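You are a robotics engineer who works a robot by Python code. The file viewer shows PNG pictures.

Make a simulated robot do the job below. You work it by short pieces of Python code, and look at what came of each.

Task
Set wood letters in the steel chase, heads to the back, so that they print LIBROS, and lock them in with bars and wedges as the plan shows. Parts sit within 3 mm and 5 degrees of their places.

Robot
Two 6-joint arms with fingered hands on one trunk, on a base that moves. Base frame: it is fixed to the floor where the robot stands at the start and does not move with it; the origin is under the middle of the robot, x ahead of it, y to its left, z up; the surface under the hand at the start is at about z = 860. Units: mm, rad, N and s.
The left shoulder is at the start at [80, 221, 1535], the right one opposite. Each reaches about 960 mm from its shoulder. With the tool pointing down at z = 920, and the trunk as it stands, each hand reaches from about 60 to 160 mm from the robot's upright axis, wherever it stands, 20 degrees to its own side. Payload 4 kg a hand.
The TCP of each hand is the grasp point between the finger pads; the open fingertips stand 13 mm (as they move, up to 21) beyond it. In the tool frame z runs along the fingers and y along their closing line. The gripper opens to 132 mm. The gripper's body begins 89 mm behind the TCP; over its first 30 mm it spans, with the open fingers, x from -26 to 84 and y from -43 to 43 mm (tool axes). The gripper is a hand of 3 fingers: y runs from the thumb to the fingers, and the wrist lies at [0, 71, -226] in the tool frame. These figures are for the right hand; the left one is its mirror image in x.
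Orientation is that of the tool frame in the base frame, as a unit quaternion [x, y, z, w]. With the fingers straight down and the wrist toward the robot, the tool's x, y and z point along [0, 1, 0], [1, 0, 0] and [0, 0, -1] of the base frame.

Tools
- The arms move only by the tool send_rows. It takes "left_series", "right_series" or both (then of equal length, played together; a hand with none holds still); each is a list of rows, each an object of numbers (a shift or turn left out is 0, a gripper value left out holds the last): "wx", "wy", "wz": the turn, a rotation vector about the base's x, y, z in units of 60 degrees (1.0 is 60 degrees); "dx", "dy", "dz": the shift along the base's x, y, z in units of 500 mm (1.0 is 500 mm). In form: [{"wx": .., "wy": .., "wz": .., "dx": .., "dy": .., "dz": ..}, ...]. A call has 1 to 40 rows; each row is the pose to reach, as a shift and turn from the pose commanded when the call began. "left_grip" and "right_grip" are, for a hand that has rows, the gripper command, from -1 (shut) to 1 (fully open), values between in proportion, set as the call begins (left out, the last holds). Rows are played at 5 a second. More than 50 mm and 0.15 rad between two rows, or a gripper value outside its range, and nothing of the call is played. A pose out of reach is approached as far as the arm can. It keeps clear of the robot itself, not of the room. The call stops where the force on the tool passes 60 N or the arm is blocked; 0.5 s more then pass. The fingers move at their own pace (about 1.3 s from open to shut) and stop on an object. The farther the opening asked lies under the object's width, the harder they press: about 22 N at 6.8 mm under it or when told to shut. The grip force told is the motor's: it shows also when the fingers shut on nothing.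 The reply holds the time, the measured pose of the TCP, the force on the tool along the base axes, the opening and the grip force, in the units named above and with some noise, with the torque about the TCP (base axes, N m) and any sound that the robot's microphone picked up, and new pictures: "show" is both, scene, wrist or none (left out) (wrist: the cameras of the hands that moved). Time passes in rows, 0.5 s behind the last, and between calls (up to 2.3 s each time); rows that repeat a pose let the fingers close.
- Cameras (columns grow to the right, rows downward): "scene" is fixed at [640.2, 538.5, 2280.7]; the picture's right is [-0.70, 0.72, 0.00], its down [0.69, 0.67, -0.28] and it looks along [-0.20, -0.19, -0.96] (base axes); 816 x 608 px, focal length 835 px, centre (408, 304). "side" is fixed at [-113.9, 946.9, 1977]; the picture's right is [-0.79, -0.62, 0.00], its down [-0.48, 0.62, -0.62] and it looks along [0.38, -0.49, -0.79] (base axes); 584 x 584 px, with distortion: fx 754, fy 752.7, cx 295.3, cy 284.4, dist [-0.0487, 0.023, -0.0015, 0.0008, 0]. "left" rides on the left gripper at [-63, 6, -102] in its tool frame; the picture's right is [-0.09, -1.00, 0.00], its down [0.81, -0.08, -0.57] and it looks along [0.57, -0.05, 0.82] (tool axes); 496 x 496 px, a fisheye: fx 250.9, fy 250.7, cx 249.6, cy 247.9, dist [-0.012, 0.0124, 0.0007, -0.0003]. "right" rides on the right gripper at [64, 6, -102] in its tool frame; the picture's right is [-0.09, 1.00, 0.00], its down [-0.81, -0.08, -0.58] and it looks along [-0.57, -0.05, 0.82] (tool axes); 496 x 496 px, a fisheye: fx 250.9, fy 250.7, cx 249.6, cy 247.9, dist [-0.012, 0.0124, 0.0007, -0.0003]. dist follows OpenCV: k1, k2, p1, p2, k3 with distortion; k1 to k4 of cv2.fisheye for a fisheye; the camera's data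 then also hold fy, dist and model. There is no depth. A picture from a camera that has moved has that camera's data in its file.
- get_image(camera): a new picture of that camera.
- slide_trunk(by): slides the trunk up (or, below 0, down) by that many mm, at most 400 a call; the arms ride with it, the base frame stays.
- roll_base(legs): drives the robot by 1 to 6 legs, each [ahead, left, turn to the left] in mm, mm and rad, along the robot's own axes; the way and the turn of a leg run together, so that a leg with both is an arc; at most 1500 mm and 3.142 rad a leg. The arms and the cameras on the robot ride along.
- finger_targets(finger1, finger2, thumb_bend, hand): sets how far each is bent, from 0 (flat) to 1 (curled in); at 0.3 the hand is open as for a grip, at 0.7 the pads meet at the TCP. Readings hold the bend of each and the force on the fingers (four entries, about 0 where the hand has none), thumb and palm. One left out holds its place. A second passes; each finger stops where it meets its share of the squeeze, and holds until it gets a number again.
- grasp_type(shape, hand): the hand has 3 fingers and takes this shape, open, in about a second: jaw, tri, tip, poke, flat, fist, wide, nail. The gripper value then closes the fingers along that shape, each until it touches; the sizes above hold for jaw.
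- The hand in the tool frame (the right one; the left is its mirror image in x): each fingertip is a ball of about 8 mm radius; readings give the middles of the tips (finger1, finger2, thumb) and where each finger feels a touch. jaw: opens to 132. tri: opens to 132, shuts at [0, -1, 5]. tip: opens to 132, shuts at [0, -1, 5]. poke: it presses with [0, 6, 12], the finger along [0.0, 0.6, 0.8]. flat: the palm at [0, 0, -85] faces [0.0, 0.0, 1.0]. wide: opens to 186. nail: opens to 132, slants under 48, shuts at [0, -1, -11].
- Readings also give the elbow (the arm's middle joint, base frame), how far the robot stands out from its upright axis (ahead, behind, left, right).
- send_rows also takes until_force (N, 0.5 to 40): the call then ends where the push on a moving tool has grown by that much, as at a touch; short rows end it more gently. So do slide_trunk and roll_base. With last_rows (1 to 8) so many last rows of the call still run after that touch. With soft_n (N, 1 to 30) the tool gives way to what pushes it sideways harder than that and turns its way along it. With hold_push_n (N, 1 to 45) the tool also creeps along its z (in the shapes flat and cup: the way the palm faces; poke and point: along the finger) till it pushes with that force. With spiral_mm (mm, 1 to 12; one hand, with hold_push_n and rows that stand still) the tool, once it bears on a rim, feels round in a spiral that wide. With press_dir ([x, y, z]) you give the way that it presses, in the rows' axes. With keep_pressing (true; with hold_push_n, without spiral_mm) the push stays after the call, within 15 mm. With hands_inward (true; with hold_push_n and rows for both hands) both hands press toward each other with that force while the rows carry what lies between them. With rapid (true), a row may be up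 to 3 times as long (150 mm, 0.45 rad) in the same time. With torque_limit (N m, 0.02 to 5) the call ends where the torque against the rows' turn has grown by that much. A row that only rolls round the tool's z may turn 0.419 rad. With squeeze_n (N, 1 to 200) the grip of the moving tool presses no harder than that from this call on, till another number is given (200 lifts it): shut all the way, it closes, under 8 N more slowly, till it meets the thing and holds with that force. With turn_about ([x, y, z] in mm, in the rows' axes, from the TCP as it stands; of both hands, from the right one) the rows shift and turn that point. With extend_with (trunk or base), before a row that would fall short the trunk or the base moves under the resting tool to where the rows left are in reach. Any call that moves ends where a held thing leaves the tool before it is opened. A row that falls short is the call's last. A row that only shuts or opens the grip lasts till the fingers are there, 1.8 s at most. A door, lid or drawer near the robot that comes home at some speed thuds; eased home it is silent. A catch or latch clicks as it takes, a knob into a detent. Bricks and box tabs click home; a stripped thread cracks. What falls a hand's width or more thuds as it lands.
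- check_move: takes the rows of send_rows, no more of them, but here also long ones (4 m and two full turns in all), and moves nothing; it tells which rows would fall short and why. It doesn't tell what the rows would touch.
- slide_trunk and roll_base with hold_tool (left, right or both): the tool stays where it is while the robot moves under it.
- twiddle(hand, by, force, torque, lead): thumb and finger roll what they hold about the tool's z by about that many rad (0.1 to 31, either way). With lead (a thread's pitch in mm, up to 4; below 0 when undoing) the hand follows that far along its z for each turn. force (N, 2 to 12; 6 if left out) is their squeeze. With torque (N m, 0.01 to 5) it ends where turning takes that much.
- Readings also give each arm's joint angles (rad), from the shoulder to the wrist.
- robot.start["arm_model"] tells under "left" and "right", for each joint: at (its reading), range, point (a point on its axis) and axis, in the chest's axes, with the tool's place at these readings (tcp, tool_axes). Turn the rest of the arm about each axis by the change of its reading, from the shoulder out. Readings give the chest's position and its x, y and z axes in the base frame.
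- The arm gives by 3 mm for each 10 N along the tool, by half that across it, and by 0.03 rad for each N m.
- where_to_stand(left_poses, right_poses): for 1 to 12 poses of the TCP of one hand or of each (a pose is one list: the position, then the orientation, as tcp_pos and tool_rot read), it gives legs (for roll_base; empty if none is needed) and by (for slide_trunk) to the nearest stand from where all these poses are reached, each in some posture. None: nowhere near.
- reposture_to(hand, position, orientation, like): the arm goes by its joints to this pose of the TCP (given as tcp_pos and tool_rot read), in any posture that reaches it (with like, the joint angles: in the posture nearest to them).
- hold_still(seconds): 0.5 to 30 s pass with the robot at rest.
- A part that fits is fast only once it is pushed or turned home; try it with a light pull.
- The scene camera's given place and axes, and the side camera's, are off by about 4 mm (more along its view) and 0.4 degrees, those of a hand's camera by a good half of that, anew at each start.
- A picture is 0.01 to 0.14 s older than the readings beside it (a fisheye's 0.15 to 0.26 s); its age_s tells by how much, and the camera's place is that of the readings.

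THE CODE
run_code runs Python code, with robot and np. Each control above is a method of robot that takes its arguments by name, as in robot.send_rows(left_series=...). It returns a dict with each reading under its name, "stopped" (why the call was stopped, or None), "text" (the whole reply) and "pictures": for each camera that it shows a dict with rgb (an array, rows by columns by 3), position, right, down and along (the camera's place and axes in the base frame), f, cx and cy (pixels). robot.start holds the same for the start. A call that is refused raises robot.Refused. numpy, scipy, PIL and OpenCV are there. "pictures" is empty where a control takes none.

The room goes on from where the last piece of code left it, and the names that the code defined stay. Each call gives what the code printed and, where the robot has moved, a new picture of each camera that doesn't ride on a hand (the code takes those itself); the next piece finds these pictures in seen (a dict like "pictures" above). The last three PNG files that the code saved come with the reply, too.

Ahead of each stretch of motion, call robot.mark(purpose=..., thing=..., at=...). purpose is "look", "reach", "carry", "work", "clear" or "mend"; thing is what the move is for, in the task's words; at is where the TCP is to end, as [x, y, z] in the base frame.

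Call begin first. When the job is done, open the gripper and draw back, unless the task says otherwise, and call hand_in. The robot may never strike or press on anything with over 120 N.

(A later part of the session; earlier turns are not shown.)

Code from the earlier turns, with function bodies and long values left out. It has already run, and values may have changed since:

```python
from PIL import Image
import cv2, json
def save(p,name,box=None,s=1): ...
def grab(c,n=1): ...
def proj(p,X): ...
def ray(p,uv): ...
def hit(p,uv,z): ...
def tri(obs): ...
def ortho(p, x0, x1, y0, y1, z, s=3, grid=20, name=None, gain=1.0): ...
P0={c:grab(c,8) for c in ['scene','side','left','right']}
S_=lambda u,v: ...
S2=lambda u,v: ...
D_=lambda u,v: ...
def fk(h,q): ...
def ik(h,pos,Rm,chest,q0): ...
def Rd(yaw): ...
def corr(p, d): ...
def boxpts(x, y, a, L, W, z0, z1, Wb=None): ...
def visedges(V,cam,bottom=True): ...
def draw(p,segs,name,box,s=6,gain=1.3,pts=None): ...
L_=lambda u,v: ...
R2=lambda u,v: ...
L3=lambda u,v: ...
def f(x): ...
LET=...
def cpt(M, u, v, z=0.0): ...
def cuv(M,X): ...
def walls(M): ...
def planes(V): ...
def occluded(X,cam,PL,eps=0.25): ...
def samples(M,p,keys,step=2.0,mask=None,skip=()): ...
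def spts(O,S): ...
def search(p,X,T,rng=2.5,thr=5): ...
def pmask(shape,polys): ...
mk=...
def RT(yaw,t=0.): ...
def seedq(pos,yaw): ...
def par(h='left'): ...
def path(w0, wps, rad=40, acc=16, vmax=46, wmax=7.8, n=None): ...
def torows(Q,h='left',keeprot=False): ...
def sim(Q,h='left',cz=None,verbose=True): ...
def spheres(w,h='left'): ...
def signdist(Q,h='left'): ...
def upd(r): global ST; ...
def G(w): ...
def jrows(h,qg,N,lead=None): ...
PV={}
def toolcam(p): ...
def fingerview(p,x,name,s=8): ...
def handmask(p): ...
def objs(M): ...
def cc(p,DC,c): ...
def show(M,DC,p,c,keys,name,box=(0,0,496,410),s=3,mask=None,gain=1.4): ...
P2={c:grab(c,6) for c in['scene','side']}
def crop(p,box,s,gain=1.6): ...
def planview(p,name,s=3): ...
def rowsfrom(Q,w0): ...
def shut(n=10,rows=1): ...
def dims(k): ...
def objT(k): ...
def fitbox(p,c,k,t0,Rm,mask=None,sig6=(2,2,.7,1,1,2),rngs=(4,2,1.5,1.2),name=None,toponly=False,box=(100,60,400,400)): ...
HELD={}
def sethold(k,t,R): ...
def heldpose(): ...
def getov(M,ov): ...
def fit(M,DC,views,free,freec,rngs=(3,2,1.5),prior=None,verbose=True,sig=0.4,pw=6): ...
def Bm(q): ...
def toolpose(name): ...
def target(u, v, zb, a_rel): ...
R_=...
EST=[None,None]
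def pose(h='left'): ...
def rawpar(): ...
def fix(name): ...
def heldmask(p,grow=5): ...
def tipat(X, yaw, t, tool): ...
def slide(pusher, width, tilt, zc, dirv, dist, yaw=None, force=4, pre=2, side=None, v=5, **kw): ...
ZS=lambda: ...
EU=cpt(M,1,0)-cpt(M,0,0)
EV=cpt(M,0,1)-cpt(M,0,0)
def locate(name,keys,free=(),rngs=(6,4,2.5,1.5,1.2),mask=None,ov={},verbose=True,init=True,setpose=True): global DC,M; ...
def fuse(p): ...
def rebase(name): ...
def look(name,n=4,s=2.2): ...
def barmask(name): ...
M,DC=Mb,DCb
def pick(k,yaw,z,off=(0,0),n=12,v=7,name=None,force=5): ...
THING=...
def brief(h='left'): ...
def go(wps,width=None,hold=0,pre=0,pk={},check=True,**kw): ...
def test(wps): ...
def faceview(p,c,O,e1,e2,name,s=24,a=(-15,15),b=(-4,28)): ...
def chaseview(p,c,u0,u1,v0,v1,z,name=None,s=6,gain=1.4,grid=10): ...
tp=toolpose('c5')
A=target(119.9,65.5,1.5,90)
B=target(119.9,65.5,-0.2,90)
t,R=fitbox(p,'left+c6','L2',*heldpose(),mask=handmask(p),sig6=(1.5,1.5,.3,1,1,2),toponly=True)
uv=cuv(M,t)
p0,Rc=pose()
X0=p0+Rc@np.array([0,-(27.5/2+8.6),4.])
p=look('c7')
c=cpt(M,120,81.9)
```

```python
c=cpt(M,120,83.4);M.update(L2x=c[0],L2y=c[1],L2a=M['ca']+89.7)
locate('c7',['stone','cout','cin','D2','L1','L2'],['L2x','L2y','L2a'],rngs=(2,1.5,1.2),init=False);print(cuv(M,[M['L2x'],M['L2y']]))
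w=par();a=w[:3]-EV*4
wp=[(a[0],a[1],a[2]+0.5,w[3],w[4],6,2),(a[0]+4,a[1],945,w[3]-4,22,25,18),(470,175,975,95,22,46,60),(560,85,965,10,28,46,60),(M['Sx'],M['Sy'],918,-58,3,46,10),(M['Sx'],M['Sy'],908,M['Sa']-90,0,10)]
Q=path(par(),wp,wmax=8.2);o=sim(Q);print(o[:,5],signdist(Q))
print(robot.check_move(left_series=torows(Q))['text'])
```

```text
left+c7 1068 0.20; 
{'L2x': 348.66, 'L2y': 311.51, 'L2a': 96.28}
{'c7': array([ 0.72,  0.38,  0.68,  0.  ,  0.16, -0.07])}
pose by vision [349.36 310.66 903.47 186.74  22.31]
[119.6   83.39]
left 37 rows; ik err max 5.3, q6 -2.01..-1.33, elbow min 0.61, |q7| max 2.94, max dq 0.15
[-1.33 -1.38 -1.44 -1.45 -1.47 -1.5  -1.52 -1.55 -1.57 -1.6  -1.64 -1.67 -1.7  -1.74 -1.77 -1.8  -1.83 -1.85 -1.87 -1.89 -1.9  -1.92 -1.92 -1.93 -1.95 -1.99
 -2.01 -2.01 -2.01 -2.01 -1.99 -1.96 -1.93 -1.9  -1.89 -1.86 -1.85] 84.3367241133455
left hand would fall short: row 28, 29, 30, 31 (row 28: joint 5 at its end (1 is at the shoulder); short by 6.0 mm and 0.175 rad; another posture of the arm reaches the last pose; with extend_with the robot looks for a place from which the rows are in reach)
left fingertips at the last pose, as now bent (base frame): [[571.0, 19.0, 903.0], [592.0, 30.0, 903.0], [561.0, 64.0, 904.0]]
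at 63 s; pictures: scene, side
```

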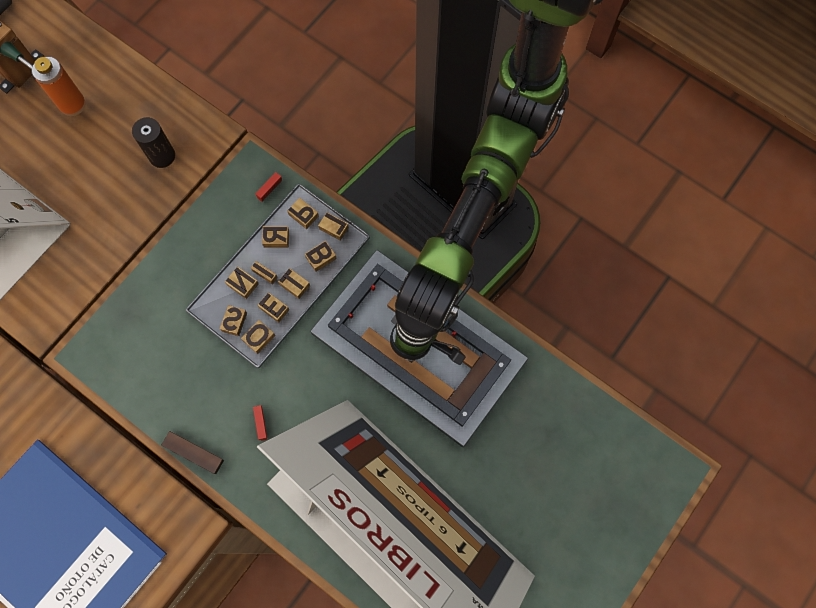

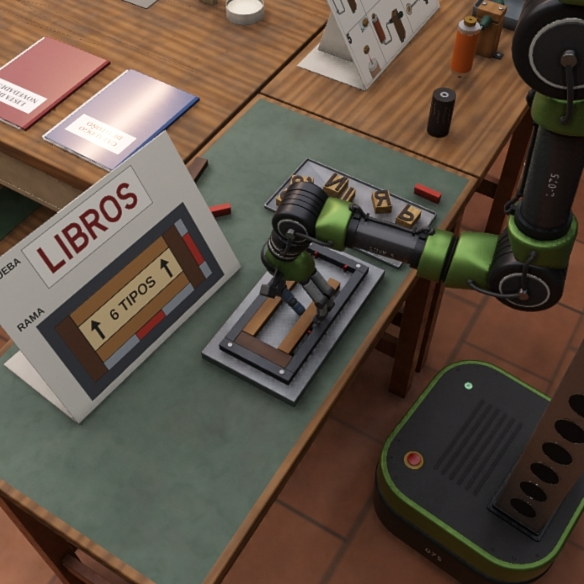

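```python
wp=[(a[0],a[1],a[2]+0.5,w[3],w[4],6,2),(a[0]+4,a[1],938,w[3]-4,22,25,14),(480,175,945,95,22,46,60),(570,75,936,-8,26,46,50),(M['Sx'],M['Sy'],915,-59,3,46,8),(M['Sx'],M['Sy'],907,M['Sa']-90,0,10)]
Q=path(par(),wp,wmax=8.2);o=sim(Q)
robot.mark(purpose='reach',thing=THING['S'],at=[572,44,885])
r=go(wp,pk=dict(wmax=8.2),width=37)
p=look('d1')
lk=['S','O','E','N','I','T']
M['Sh']=0.;
locate('d1',lk+['D1','W1'],[k+c for k in['S','O'] for c in 'xyaw'])
show(M,DC,p,'left+d1',lk+['D1','W1'],'l.png',s=2.8,mask=handmask(p))
```

```text
left 37 rows; ik err max 0.0, q6 -1.96..-1.33, elbow min 0.61, |q7| max 2.94, max dq 0.15
t 71.2 stop: False | read [570.6   43.4  906.6  -62.71  -0.36] F [-0.1, 0.1, 0.2] T [-0.01, 0.03, 0.01] w 36.5 gf 0.1 tips [[-11.7, 26.1, 4.4], [11.4, 27.5, 4.3], [-0.3, -28.7, 4.1]] ff [0.0, 0.1, 0.0, 0.0, 0.1, 0.0] chest z 1535.4
   rows 37 read-target [-1.29 -0.77 -0.4  -0.46 -0.36]
left+d1 1115 0.23; 
{'Sx': 571.62, 'Sy': 44.0, 'Sa': 27.66, 'Sw': 32.23, 'Ox': 561.95, 'Oy': 96.67, 'Oa': 2.19, 'Ow': 35.86}
{'d1': array([-0.6 ,  0.29, -0.55,  0.06,  0.17, -0.29])}
pose by vision [570.66  42.81 906.96 -62.27  -0.25]
at 71 s; pictures: scene, side, l.png
```

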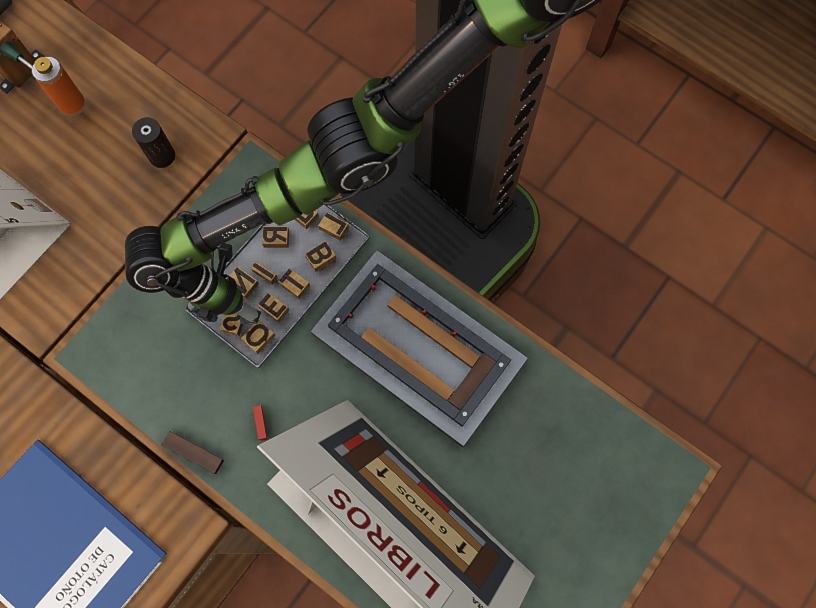

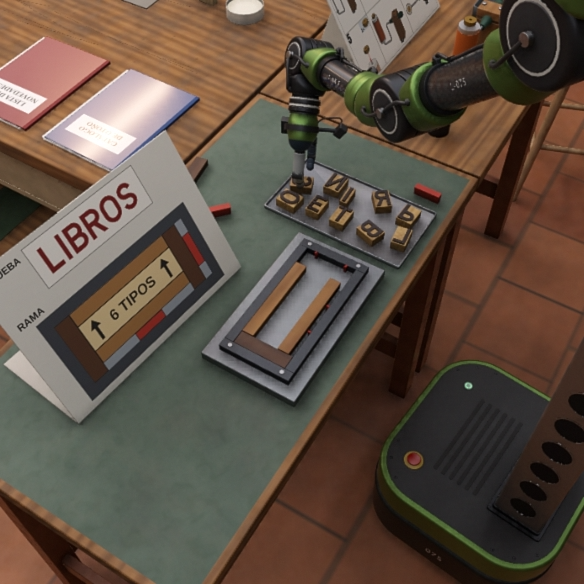

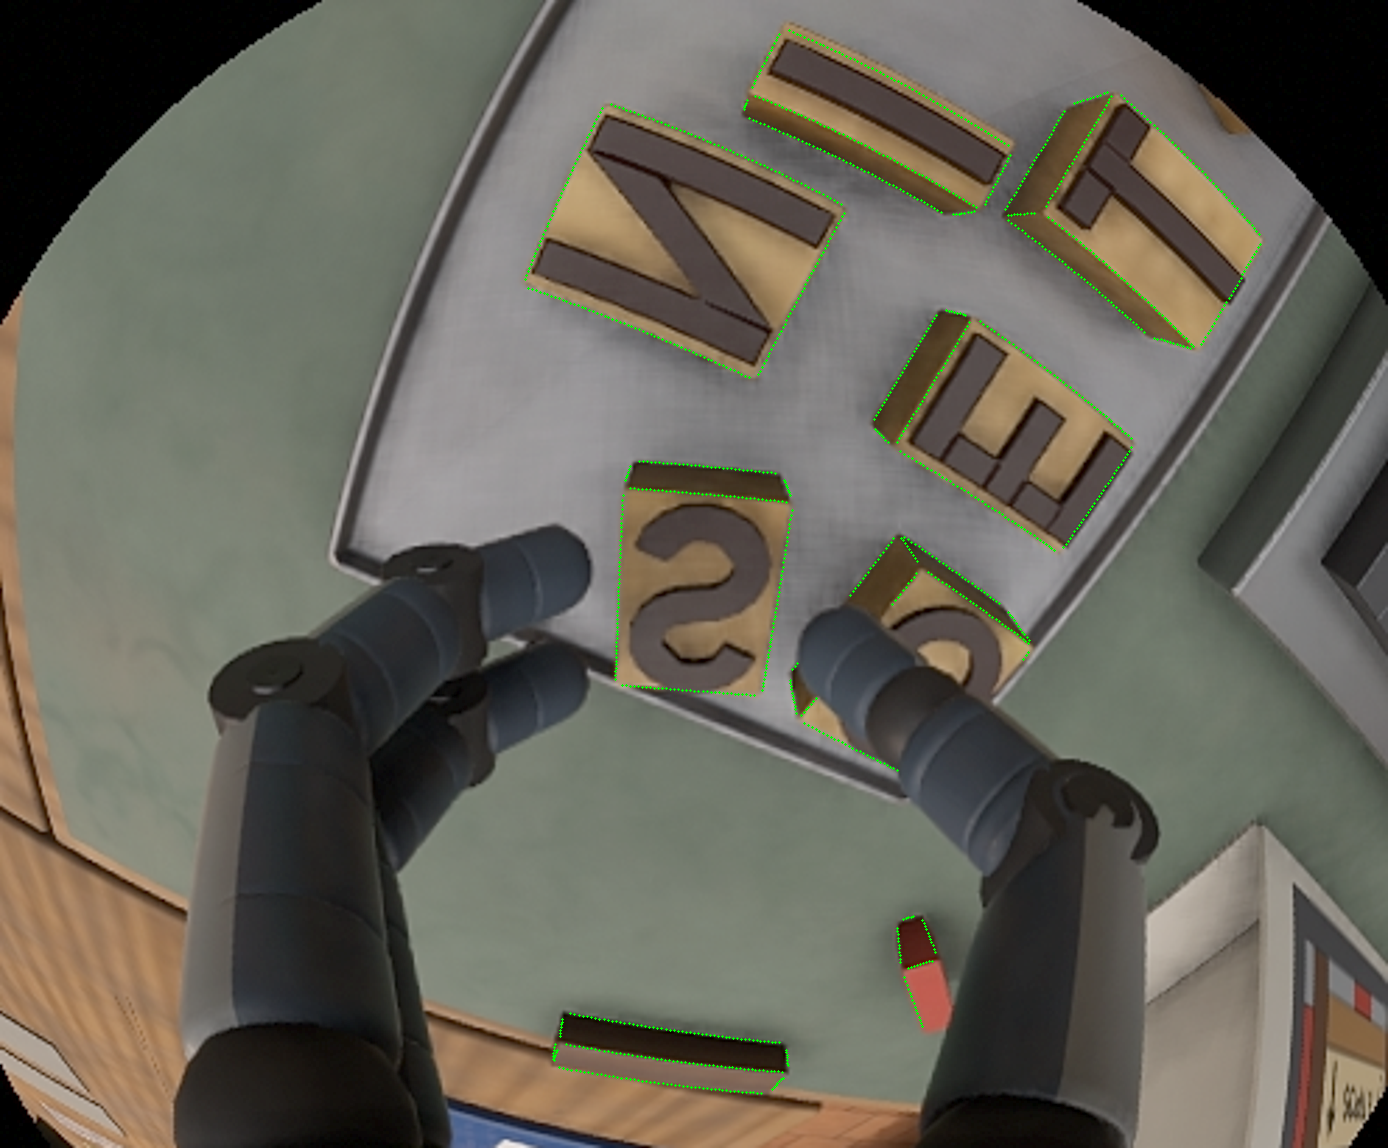

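```python
LK=list(LET)
VL=[(PV['d1'],'left+d1',lk+['D1','W1'],handmask(PV['d1'])),(PV['c1'],'left+c1',LK+['W2'],handmask(PV['c1'])),(PV['c2'],'left+c2',LK+['W2'],handmask(PV['c2'])),(PV['a1'],'left+a1',['O','E','T','W2'],handmask(PV['a1'])),
    (P0['right'],'right',LK+['W2'],mk['right']),(P0['side'],'side',LK,mk['side']),(P2['scene'],'scene',LK+['W1','W2','D1'],None)]
pr={}
Mb,DCb=fit(M,DC,VL,['hl','tray','LH']+[k+c for k in LK for c in 'xyaw'],['d1'],rngs=(1.5,1.2),pw=4)
M,DC=Mb,DCb;fix('d1')
def topview(p,c,X,ang,z,half=(30,30),s=14,name=None):
    q=cc(p,DC,c);a=np.radians(ang);e1=np.array([np.cos(a),np.sin(a),0]);e2=np.array([np.sin(a),-np.cos(a),0])
    U,V=np.meshgrid(-half[0]+(np.arange(int(2*half[0]*s))+.5)/s,half[1]-(np.arange(int(2*half[1]*s))+.5)/s)
    uv=proj(q,np.array([X[0],X[1],z])+U[...,None]*e2+V[...,None]*e1).astype(np.float32)
    im=cv2.remap(p['rgb'],uv[...,0],uv[...,1],cv2.INTER_CUBIC);im=np.ascontiguousarray((255*(im/255.)**(1/1.4)).astype(np.uint8))
    if name: Image.fromarray(im).save(name)
    return im
zl=M['zt']+M['tray']+M['hl'];print('letter top',zl)
im=topview(PV['d1'],'left+d1',(M['Sx'],M['Sy']),M['Sa'],zl+2.5,half=(19,26))
Image.fromarray(np.hstack([im,im[::-1,::-1],(im//2+im[::-1,::-1]//2)])).save('a.png')
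def sdist(k,P):
    a=np.radians(M[k+'a']);d=P[...,:2]-[M[k+'x'],M[k+'y']];x=np.abs(d@[np.cos(a),np.sin(a)])-M['LH']/2;y=np.abs(d@[-np.sin(a),np.cos(a)])-M[k+'w']/2
    return np.where((x>0)|(y>0),np.hypot(np.maximum(x,0),np.maximum(y,0)),np.maximum(x,y))
def room(k,yaw,off,width,others,h=2.5):
    # least clearance of the finger ends (ellipses at the letters' top level) to each letter
    c=np.array([M[k+'x'],M[k+'y'],0])+RT(yaw)@np.array([off[0],off[1],0.]);t=np.linspace(0,2*np.pi,60);out={}
    for nm,x,sg,r,ph,hh in [('thumb',0,-1,8.8,33-(width-18)*0.3,h),('f-',-12,1,8.2,46-(width-18)*0.43,h+1.3),('f+',12,1,8.2,46-(width-18)*0.43,h+1.3)]:
        y0=width/2+r-0.2;ph=np.radians(ph);yo=y0+hh*np.tan(ph)
        Pl=np.concatenate([np.stack([x+r*np.cos(t),sg*(y0+r*np.sin(t)),0*t],1),np.stack([x+r*np.cos(t),sg*(yo+np.maximum(np.sin(t),0)*r/np.cos(ph)),0*t],1)])
        P=c+Pl@RT(yaw).T;d={o:sdist(o,P).min() for o in others};o=min(d,key=d.get)
        out[nm]=(o,round(d[o],1),'self',round(sdist(k,P).min(),1))
    return out
for off in [(0,0),(-3,0),(-4,0.5),(-5,0.5)]: print(off,room('S',M['Sa']-90,off,37,['O','E','N']))
```

```text
left+d1 1111 0.18; left+c1 352 0.21; left+c2 333 0.24; left+a1 261 0.17; right 976 0.25; side 489 0.20; scene 674 0.14; 
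{'hl': 19.43, 'tray': 4.72, 'LH': 44.84, 'Sx': 571.77, 'Sy': 44.13, 'Sa': 27.76, 'Sw': 32.03, 'Ox': 562.01, 'Oy': 96.83, 'Oa': 2.23, 'Ow': 35.94, 'Rx': 412.38, 'Ry': -16.1, 'Ra': -46.91, 'Rw': 34.62, 'Bx': 382.93, 'By': 69.67, 'Ba': -11.92, 'Bw': 32.52, 'Ix': 474.28, 'Iy': 18.94, 'Ia': -80.07, 'Iw': 14.48, 'Lx': 325.84, 'Ly': 44.95, 'La': -76.09, 'Lw': 30.7, 'Ex': 506.78, 'Ey': 77.44, 'Ea': -83.34, 'Ew': 29.9, 'Nx': 514.04, 'Ny': 3.71, 'Na': -82.47, 'Nw': 36.04, 'Tx': 450.96, 'Ty': 72.19, 'Ta': -83.35, 'Tw': 31.81, 'Px': 346.87, 'Py': -12.77, 'Pa': 94.24, 'Pw': 34.11}
{'d1': array([-0.48,  0.4 , -0.51,  0.08,  0.12, -0.27])}
pose by vision [570.72  42.87 906.99 -62.31  -0.22]
letter top 884.0740745746233
(0, 0) {'thumb': ('O', np.float64(-0.3), 'self', np.float64(2.3)), 'f-': ('N', np.float64(34.2), 'self', np.float64(2.3)), 'f+': ('O', np.float64(46.1), 'self', np.float64(2.3))}
(-3, 0) {'thumb': ('O', np.float64(1.0), 'self', np.float64(2.3)), 'f-': ('N', np.float64(31.4), 'self', np.float64(2.3)), 'f+': ('O', np.float64(47.1), 'self', np.float64(2.3))}
(-4, 0.5) {'thumb': ('O', np.float64(1.9), 'self', np.float64(1.8)), 'f-': ('N', np.float64(30.6), 'self', np.float64(2.8)), 'f+': ('O', np.float64(47.9), 'self', np.float64(2.8))}
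(-5, 0.5) {'thumb': ('O', np.float64(2.4), 'self', np.float64(1.8)), 'f-': ('N', np.float64(29.7), 'self', np.float64(2.8)), 'f+': ('O', np.float64(48.3), 'self', np.float64(2.8))}
at 71 s; pictures: a.png
```

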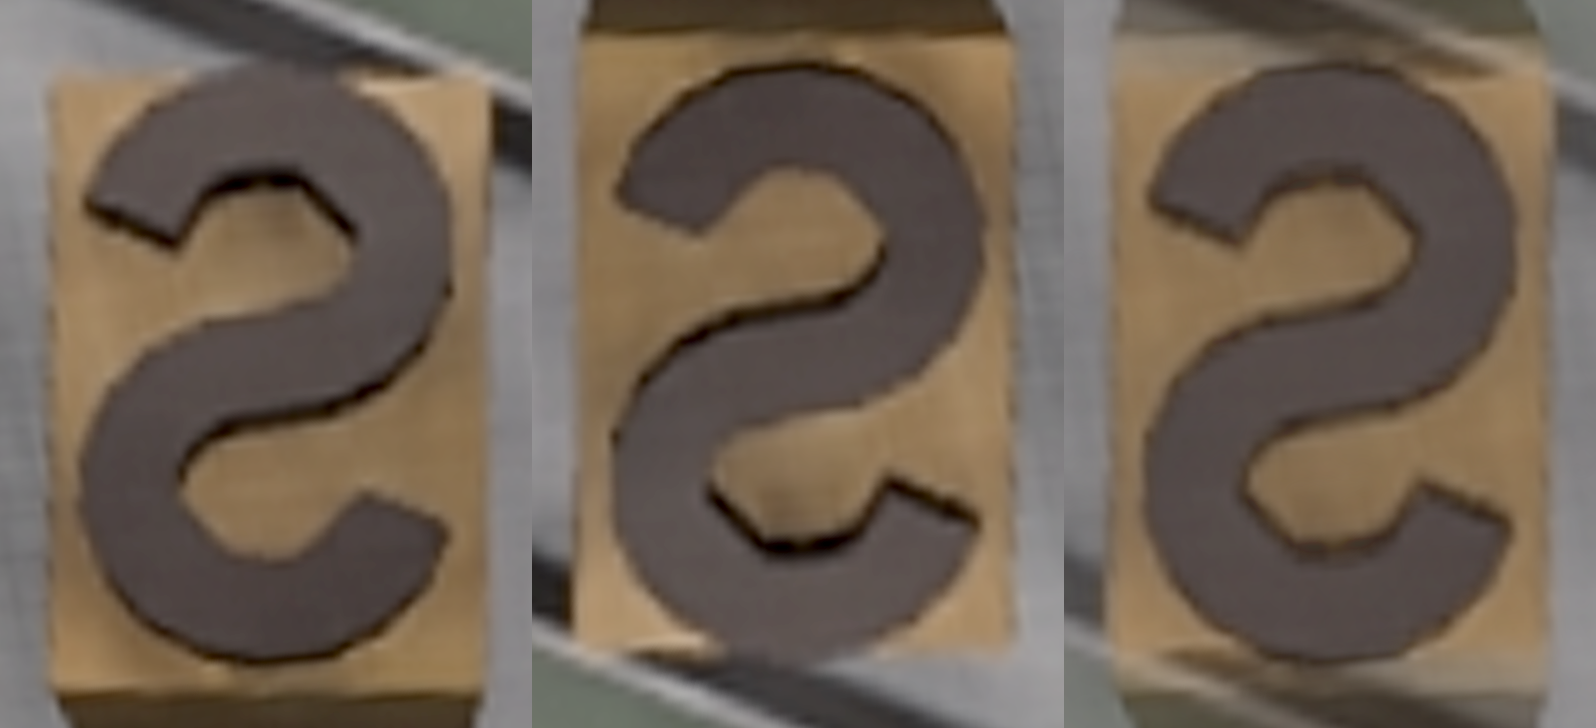

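```python
pick('S',M['Sa']-90,884.8,off=(-3.5,0.4),n=10,name='d2',v=6)
locate('d2',lk+['D1','W1'],['Sx','Sy','Sa','Ox','Oy','Oa'],rngs=(4,2.5,1.5,1.2));sethold('S',*objT('S'))
show(M,DC,PV['d2'],'left+d2',lk+['D1','W1'],'l.png',s=2.4,mask=handmask(PV['d2']))
```

```text
t 72.7 stop: False | read [570.6   42.5  885.8  -62.71   0.14] F [1.0, 0.8, 0.5] T [0.0, 0.02, -0.01] w 36.8 gf 0.1 tips [[-11.7, 26.1, 4.4], [11.4, 27.5, 4.3], [-0.3, -28.7, 4.1]] ff [0.0, 0.0, 0.1, 0.1, 0.1, 0.0] chest z 1535.4
   rows 4 read-target [ 1.74  0.35  1.   -0.46  0.14]
t 73.8 stop: False | read [569.7   42.2  884.9  -62.71   0.14] F [0.7, -0.1, -0.4] T [0.0, 0.02, -0.01] w 28.4 gf 10.2 tips [[-12.6, 21.3, 4.9], [11.5, 22.6, 5.5], [-0.4, -22.5, 4.1]] ff [5.1, 4.5, 0.0, 0.0, 9.5, 0.0] chest z 1535.4
   ['left_mean force: [0.1, 0.16, 0.1]', 'left_touch: [[-10.2, 16.1, 5.6], [12.3, 15.4, 4.6], [-0.1, -15.9, 3.6]]']
left+d2 1084 0.22; 
{'Sx': 571.85, 'Sy': 44.36, 'Sa': 26.94, 'Ox': 561.9, 'Oy': 97.38, 'Oa': 2.01}
{'d2': array([0.49, 0.86, 0.44, 0.07, 0.02, 0.02])}
pose by vision [569.39  43.01 884.15 -62.63   0.19]
in hand [ 2.8  -0.06  0.08] axis yaw in tool 0.43 up [0.002, 0.003, -1.0]
at 74 s; pictures: scene, side, l.png
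```

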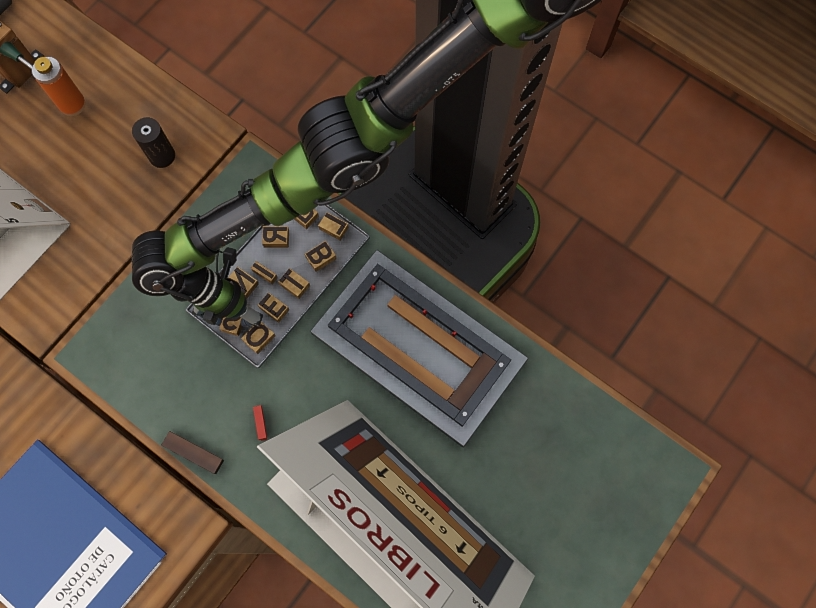

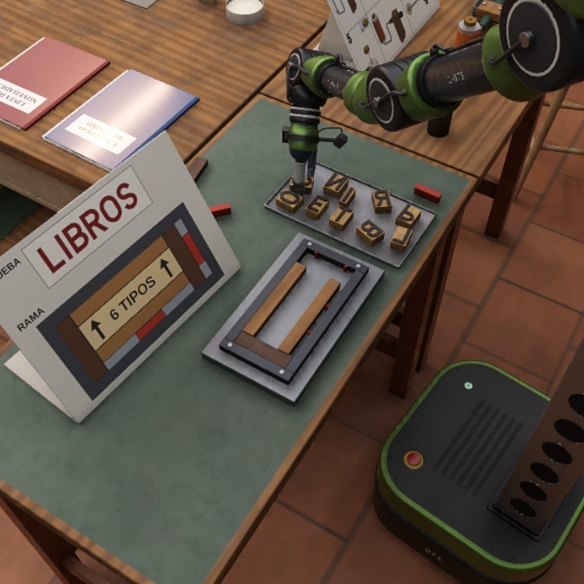

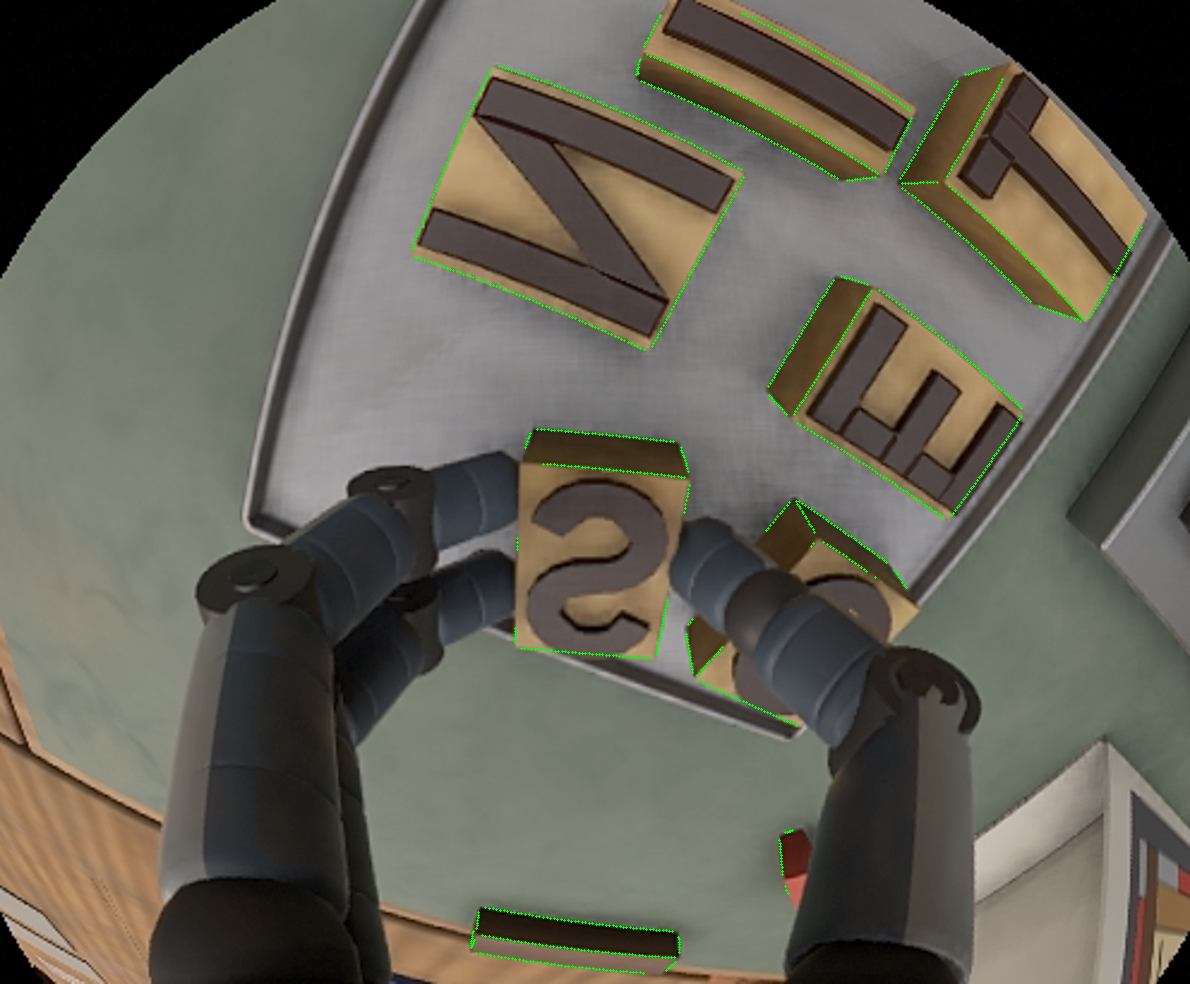

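```python
INCH=['stone','cout','cin','D2','L1','L2']
def carry(k,u,v,name,zc=932,hover=20.5,via=None,**kw):
    T=target(u,v,hover,0);w=par()
    robot.mark(purpose='carry',thing=THING[k],at=target(u,v,0,0)[:3].round().tolist())
    wp=[(w[0],w[1],zc-8,w[3],0,22,12)]+(via or [])+[(T[0],T[1]-4,zc,T[3],0,46,10),(*T,10)]
    go(wp,**kw);p=look(name)
    M[k+'x'],M[k+'y']=5000.,5000.
    locate(name,INCH,mask=heldmask(p))
    return inhand(k,name)
def inhand(k,name,sig6=(1.5,1.5,.4,1.5,1.5,2)):
    p=PV[name];t,R=fitbox(p,'left+'+name,k,*heldpose(),mask=handmask(p),sig6=sig6,name='l.png',box=(90,60,420,380),rngs=(3,2,1.5,1.2));sethold(k,t,R)
    H=dims(k)[2];print(k,'top uv',cuv(M,t),'foot uv',cuv(M,t-R[:,2]*H),'foot z %.1f'%(t[2]-H-ZS()),'yaw %.2f'%((np.degrees(np.arctan2(R[1,0],R[0,0]))-M['ca']+180)%360-180));return t,R
carry('S',66.6,46.8,'d3',via=[(530,130,931,-76,0,46,40)]);
```

```text
t 77.5 stop: False | read [377.6  368.   921.8  -82.55  -0.12] F [0.4, 0.4, 0.8] T [-0.01, 0.02, -0.02] w 28.4 gf 9.6 tips [[-12.6, 21.3, 4.9], [11.5, 22.6, 5.5], [-0.4, -22.5, 4.1]] ff [5.2, 4.3, 0.0, 0.0, 9.3, 0.0] chest z 1535.5
   ['left_touch: [[-11.6, 17.1, 5.1], [12.8, 15.4, 5.1], [0.6, -15.8, 4.2]]']
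   rows 14 read-target [ 1.51  0.01  1.6   0.37 -0.12]
left+d3 1039 0.24; 
{}
{'d3': array([0.42, 0.47, 0.37, 0.01, 0.06, 0.12])}
pose by vision [377.28 368.94 921.66 -82.6   -0.18]
fitbox S n 155 med 0.27 d [ 0.33 -0.44 -0.08  0.5   0.32 -0.57]
in hand [3.12 0.38 0.17] axis yaw in tool 0.99 up [0.007, 0.012, -1.0]
S top uv [66.22 45.18] foot uv [65.92 45.35] foot z 21.9 yaw -0.25
at 78 s; pictures: scene, side, l.png
```

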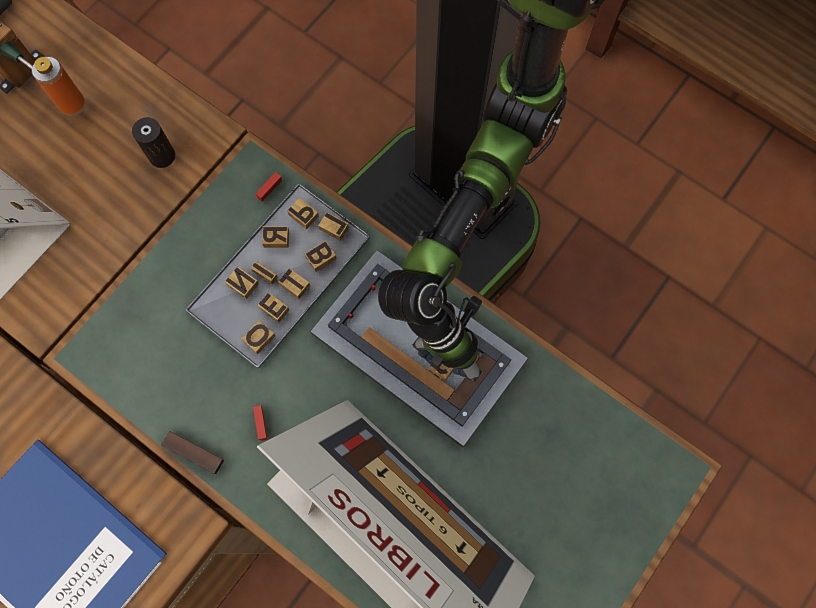

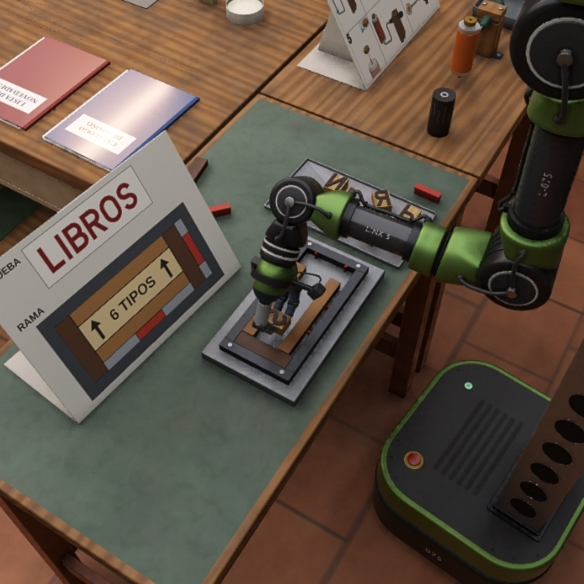

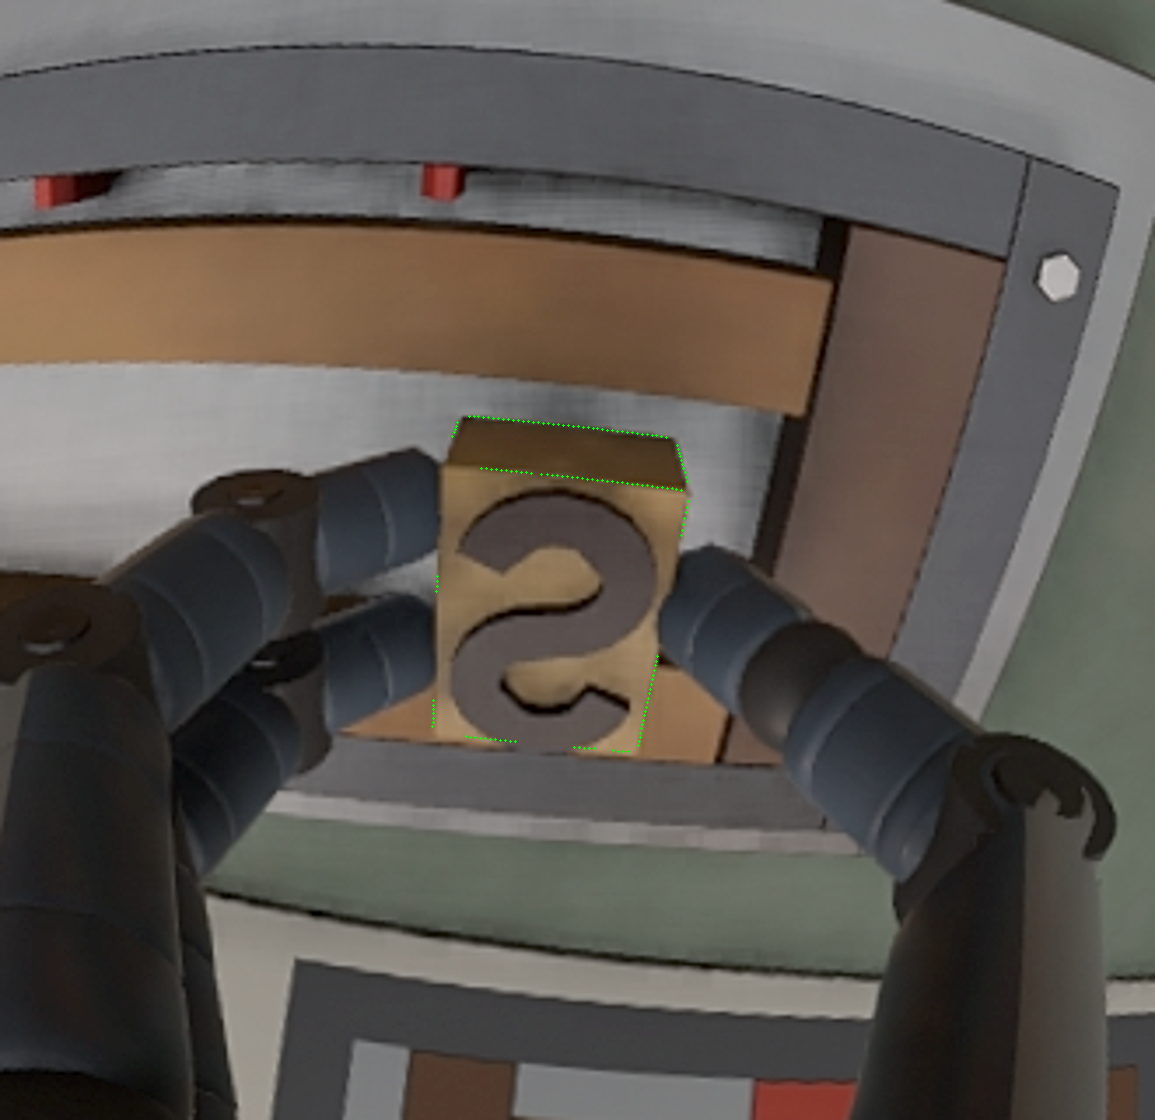

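```python
def setdown(k,u,v,name,zb=-0.4):
    T=target(u,v,zb,0);w=par()
    robot.mark(purpose='carry',thing=THING[k],at=T[:3].round().tolist())
    r=go([(T[0],T[1],w[2]-3,T[3],0,4,1.5),(*T,6)],until_force=4)
    p=look(name);locate(name,INCH,mask=heldmask(p),rngs=(4,2.5,1.5,1.2));return inhand(k,name)
def home(k,uface,name,t,tilt=-23,zc=13.3,extra=2.8,vv=45.2):
    wd=M[k+'w']+5;p0,Rc=pose();X0=p0+Rc@np.array([0,wd/2+8.0,5.2]);uv=cuv(M,X0)
    dist=uv[0]-(uface+M[k+'w']+8.0)+extra;print('fingers at',uv,'dist',dist)
    robot.mark(purpose='work',thing=THING[k],at=cpt(M,uface+M[k+'w']/2,45,905).round().tolist())
    r=slide('fingers',wd,tilt,ZS()+zc,-EU,dist,yaw=M['ca']-90,side=EV*np.clip(vv+0.6-uv[1],-2.5,2.5),force=4)
    p=look(name);c=cpt(M,uface+M[k+'w']/2,45.6);M.update({k+'x':c[0],k+'y':c[1],k+'a':M['ca'],k+'z':1.})
    locate(name,INCH,rngs=(4,2.5,1.5,1.2));INCH.append(k)
    locate(name,INCH,[k+'x',k+'y',k+'a'],rngs=(3,2,1.2),init=False);print(k,'at',cuv(M,[M[k+'x'],M[k+'y']]),'yaw',M[k+'a']-M['ca'])
    show(M,DC,p,'left+'+name,INCH,'l.png',s=2.6,mask=handmask(p))
t,R=setdown('S',66.6,46.4,'d4')
assert abs(t[2]-M['hl']-ZS())<2.2
home('S',27.4,'d5',t)
```

```text
t 79.7 stop: True | read [374.5  368.2  900.4  -82.55  -0.01] F [-0.1, -1.2, 3.1] T [-0.07, 0.0, 0.01] w 29.1 gf 10.5 tips [[-11.9, 21.0, 4.8], [11.5, 22.6, 5.5], [-0.1, -23.4, 3.6]] ff [5.7, 5.4, 0.1, 0.0, 10.3, 0.0] chest z 1535.5
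   ['left_touch: [[-11.1, 16.2, 4.3], [11.7, 16.0, 4.7], [-0.2, -15.8, 4.5]]', "stopped in row 5 (left hand): the force on the tool changed by as much as was asked; the commanded pose now lies on the row's line, as far along as the tool got"]
   rows 5 read-target [-1.61 -0.2   1.02 -0.19 -0.01]
left+d4 1009 0.31; 
{}
{'d4': array([-0.66,  0.79,  0.16,  0.  ,  0.1 , -0.02])}
pose by vision [374.48 367.98 899.27 -82.47  -0.08]
fitbox S n 143 med 0.19 d [ 0.49  0.42 -0.12 -0.28 -1.51  0.5 ]
in hand [ 3.62 -0.03  0.29] axis yaw in tool 0.51 up [-0.019, 0.007, -1.0]
S top uv [66.42 47.58] foot uv [66.25 47.26] foot z -0.6 yaw 0.37
fingers at [93.01 50.8 ] dist 28.381672107687553
t 83.5 stop: False | read [376.6  391.2  908.9  -83.5  -22.63] F [-0.3, -1.3, 0.1] T [-0.02, -0.02, -0.01] w 37.3 gf 0.0 tips [[-11.9, 27.0, 6.1], [12.3, 26.3, 5.8], [-0.3, -28.2, 4.0]] ff [0.8, 0.7, 0.0, 0.0, 0.0, 0.0] chest z 1535.5
   ['left_touch: [[-12.3, 21.0, 7.8], [11.1, 19.4, 9.0], -]']
   rows 14 read-target [ 2.05 -1.2   0.27 -0.15  0.37]
pusher at uv [64.63 48.31] z 13.299999999999947
left+d5 819 0.39; 
{}
{'d5': array([-1.51,  0.68,  0.24,  0.06,  0.15,  0.04])}
pose by vision [376.11 390.31 908.03 -83.45 -22.68]
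left+d5 946 0.35; 
{'Sx': 376.1, 'Sy': 391.4, 'Sa': 6.47}
{'d5': array([-1.47,  0.78,  0.47,  0.06,  0.11,  0.11])}
pose by vision [376.32 390.37 907.9  -83.52 -22.69]
S at [43.43 46.88] yaw -0.18459818847071752
at 84 s; pictures: scene, side, l.png
```

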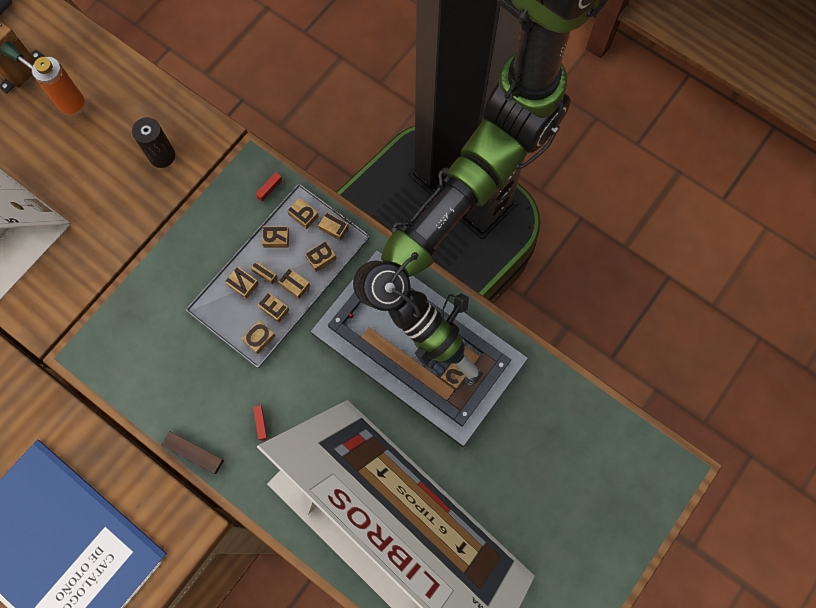

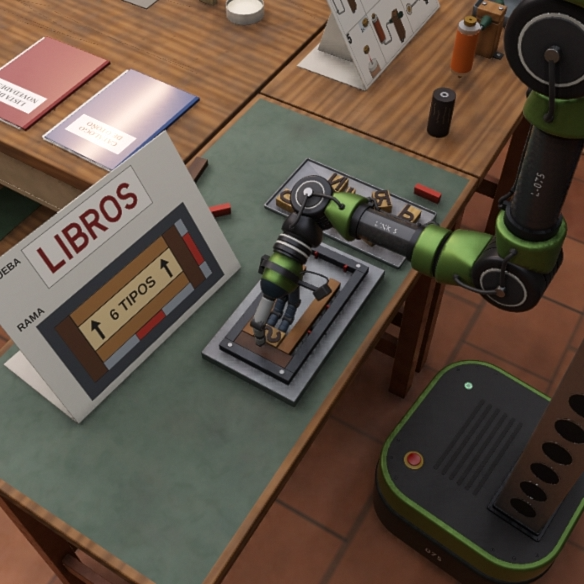

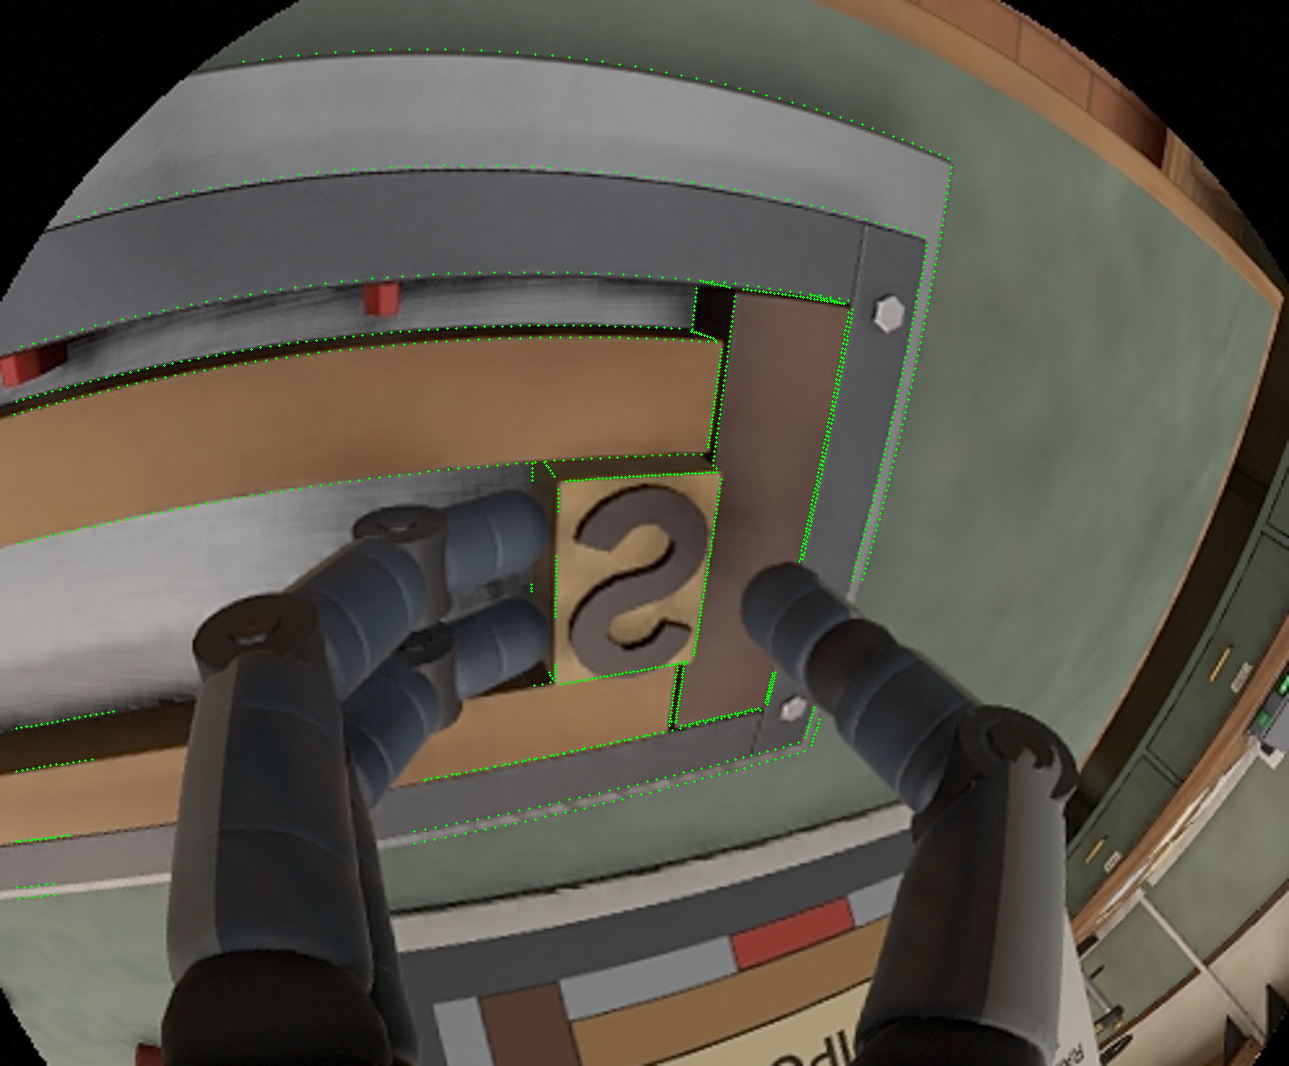

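```python
q1=cc(PV['d1'],DC,'left+d1');q2=cc(PV['c1'],DC,'left+c1');q3=cc(PV['a1'],DC,'left+a1');q4=cc(P0['right'],DC,'right')
print(tri([(q1,(339/2.8-.5,557/2.8-.5)),(q2,(274/2.6-.5,139/2.6-.5)),(q4,R_(1048,831))]))
print(tri([(q1,(903/2.8-.5,794/2.8-.5)),(q3,(1421/3-.5,374/3-.5)),(q4,R_(901,131))]))
def toletter(k,yaw,name,off=(0,0),width=None,keys=None,free=None,via=None,zc=934):
    w=par();a=w[:3]+EU*5;c=np.array([M[k+'x'],M[k+'y'],0])+RT(yaw)@np.array([off[0],off[1],0.])
    robot.mark(purpose='reach',thing=THING[k],at=[round(c[0]),round(c[1]),885])
    wp=[(a[0],a[1],a[2]+0.3,w[3],w[4],7,1.5),(a[0],a[1]-3,zc+2,w[3],w[4]*0.55,22,12)]+(via or [])+[(c[0],c[1]+6,zc-4,yaw,0,46,16),(c[0],c[1],906,yaw,0,14)]
    go(wp,width=width or M[k+'w']+9);p=look(name)
    locate(name,keys,free or [k+c for c in 'xya'])
    show(M,DC,p,'left+'+name,keys,'l.png',s=2.6,mask=handmask(p))
TRAY=['O','E','N','I','T','R','B','L','P']
toletter('O',M['Oa']-90,'e1',width=43,keys=TRAY+['D1','W1'])
```

```text
Traceback (most recent call last):
  File "code57", line 3, in <module>
    print(tri([(q1,(339/2.8-.5,557/2.8-.5)),(q2,(274/2.6-.5,139/2.6-.5)),(q4,R_(1048,831))]))
                                                                             ~~^^^^^^^^^^
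TypeError: 'numpy.ndarray' object is not callable
at 84 s; pictures: none, as the robot has not moved
```

```python
print(tri([(q1,(339/2.8-.5,557/2.8-.5)),(q2,(274/2.6-.5,139/2.6-.5)),(q4,(1048/4-.5,831/4-.5))]))
print(tri([(q1,(903/2.8-.5,794/2.8-.5)),(q3,(1421/3-.5,374/3-.5)),(q4,(901/4-.5,131/4-.5))]))
def toletter(k,yaw,name,off=(0,0),width=None,keys=None,free=None,via=None,zc=934):
    w=par();a=w[:3]+EU*5;c=np.array([M[k+'x'],M[k+'y'],0])+RT(yaw)@np.array([off[0],off[1],0.])
    robot.mark(purpose='reach',thing=THING[k],at=[round(c[0]),round(c[1]),885])
    wp=[(a[0],a[1],a[2]+0.3,w[3],w[4],7,1.5),(a[0],a[1]-3,zc+2,w[3],w[4]*0.55,22,12)]+(via or [])+[(c[0],c[1]+6,zc-4,yaw,0,46,16),(c[0],c[1],906,yaw,0,14)]
    go(wp,width=width or M[k+'w']+9);p=look(name)
    locate(name,keys,free or [k+c for c in 'xya'])
    show(M,DC,p,'left+'+name,keys,'l.png',s=2.6,mask=handmask(p))
TRAY=['O','E','N','I','T','R','B','L','P']
toletter('O',M['Oa']-90,'e1',width=43,keys=TRAY+['D1','W1'])
```

```text
(array([615.13, -32.07, 867.36]), [array([-0.8,  1.1]), array([0.5, 1.5]), array([ 0.1, -0.5])])
(array([598.98, 132.29, 866.58]), [array([0.3, 0.2]), array([-0.1, -0.2]), array([-0.1,  0.5])])
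t 87.6 stop: False | read [560.4   98.8  906.7  -88.05  -0.23] F [-0.1, -1.0, 0.2] T [0.0, 0.03, -0.03] w 43.2 gf 0.1 tips [[-12.1, 30.2, 5.2], [11.9, 30.1, 4.9], [-0.3, -31.0, 4.6]] ff [0.1, 0.0, 0.1, 0.1, 0.0, 0.0] chest z 1535.5
   rows 15 read-target [-1.5   1.42  0.7  -0.06 -0.23]
left+e1 920 0.21; 
{'Ox': 561.99, 'Oy': 97.37, 'Oa': 1.92}
{'e1': array([-0.54, -0.09, -0.35,  0.04, -0.03,  0.04])}
pose by vision [559.65  98.67 906.32 -88.07  -0.25]
at 88 s; pictures: scene, side, l.png
```

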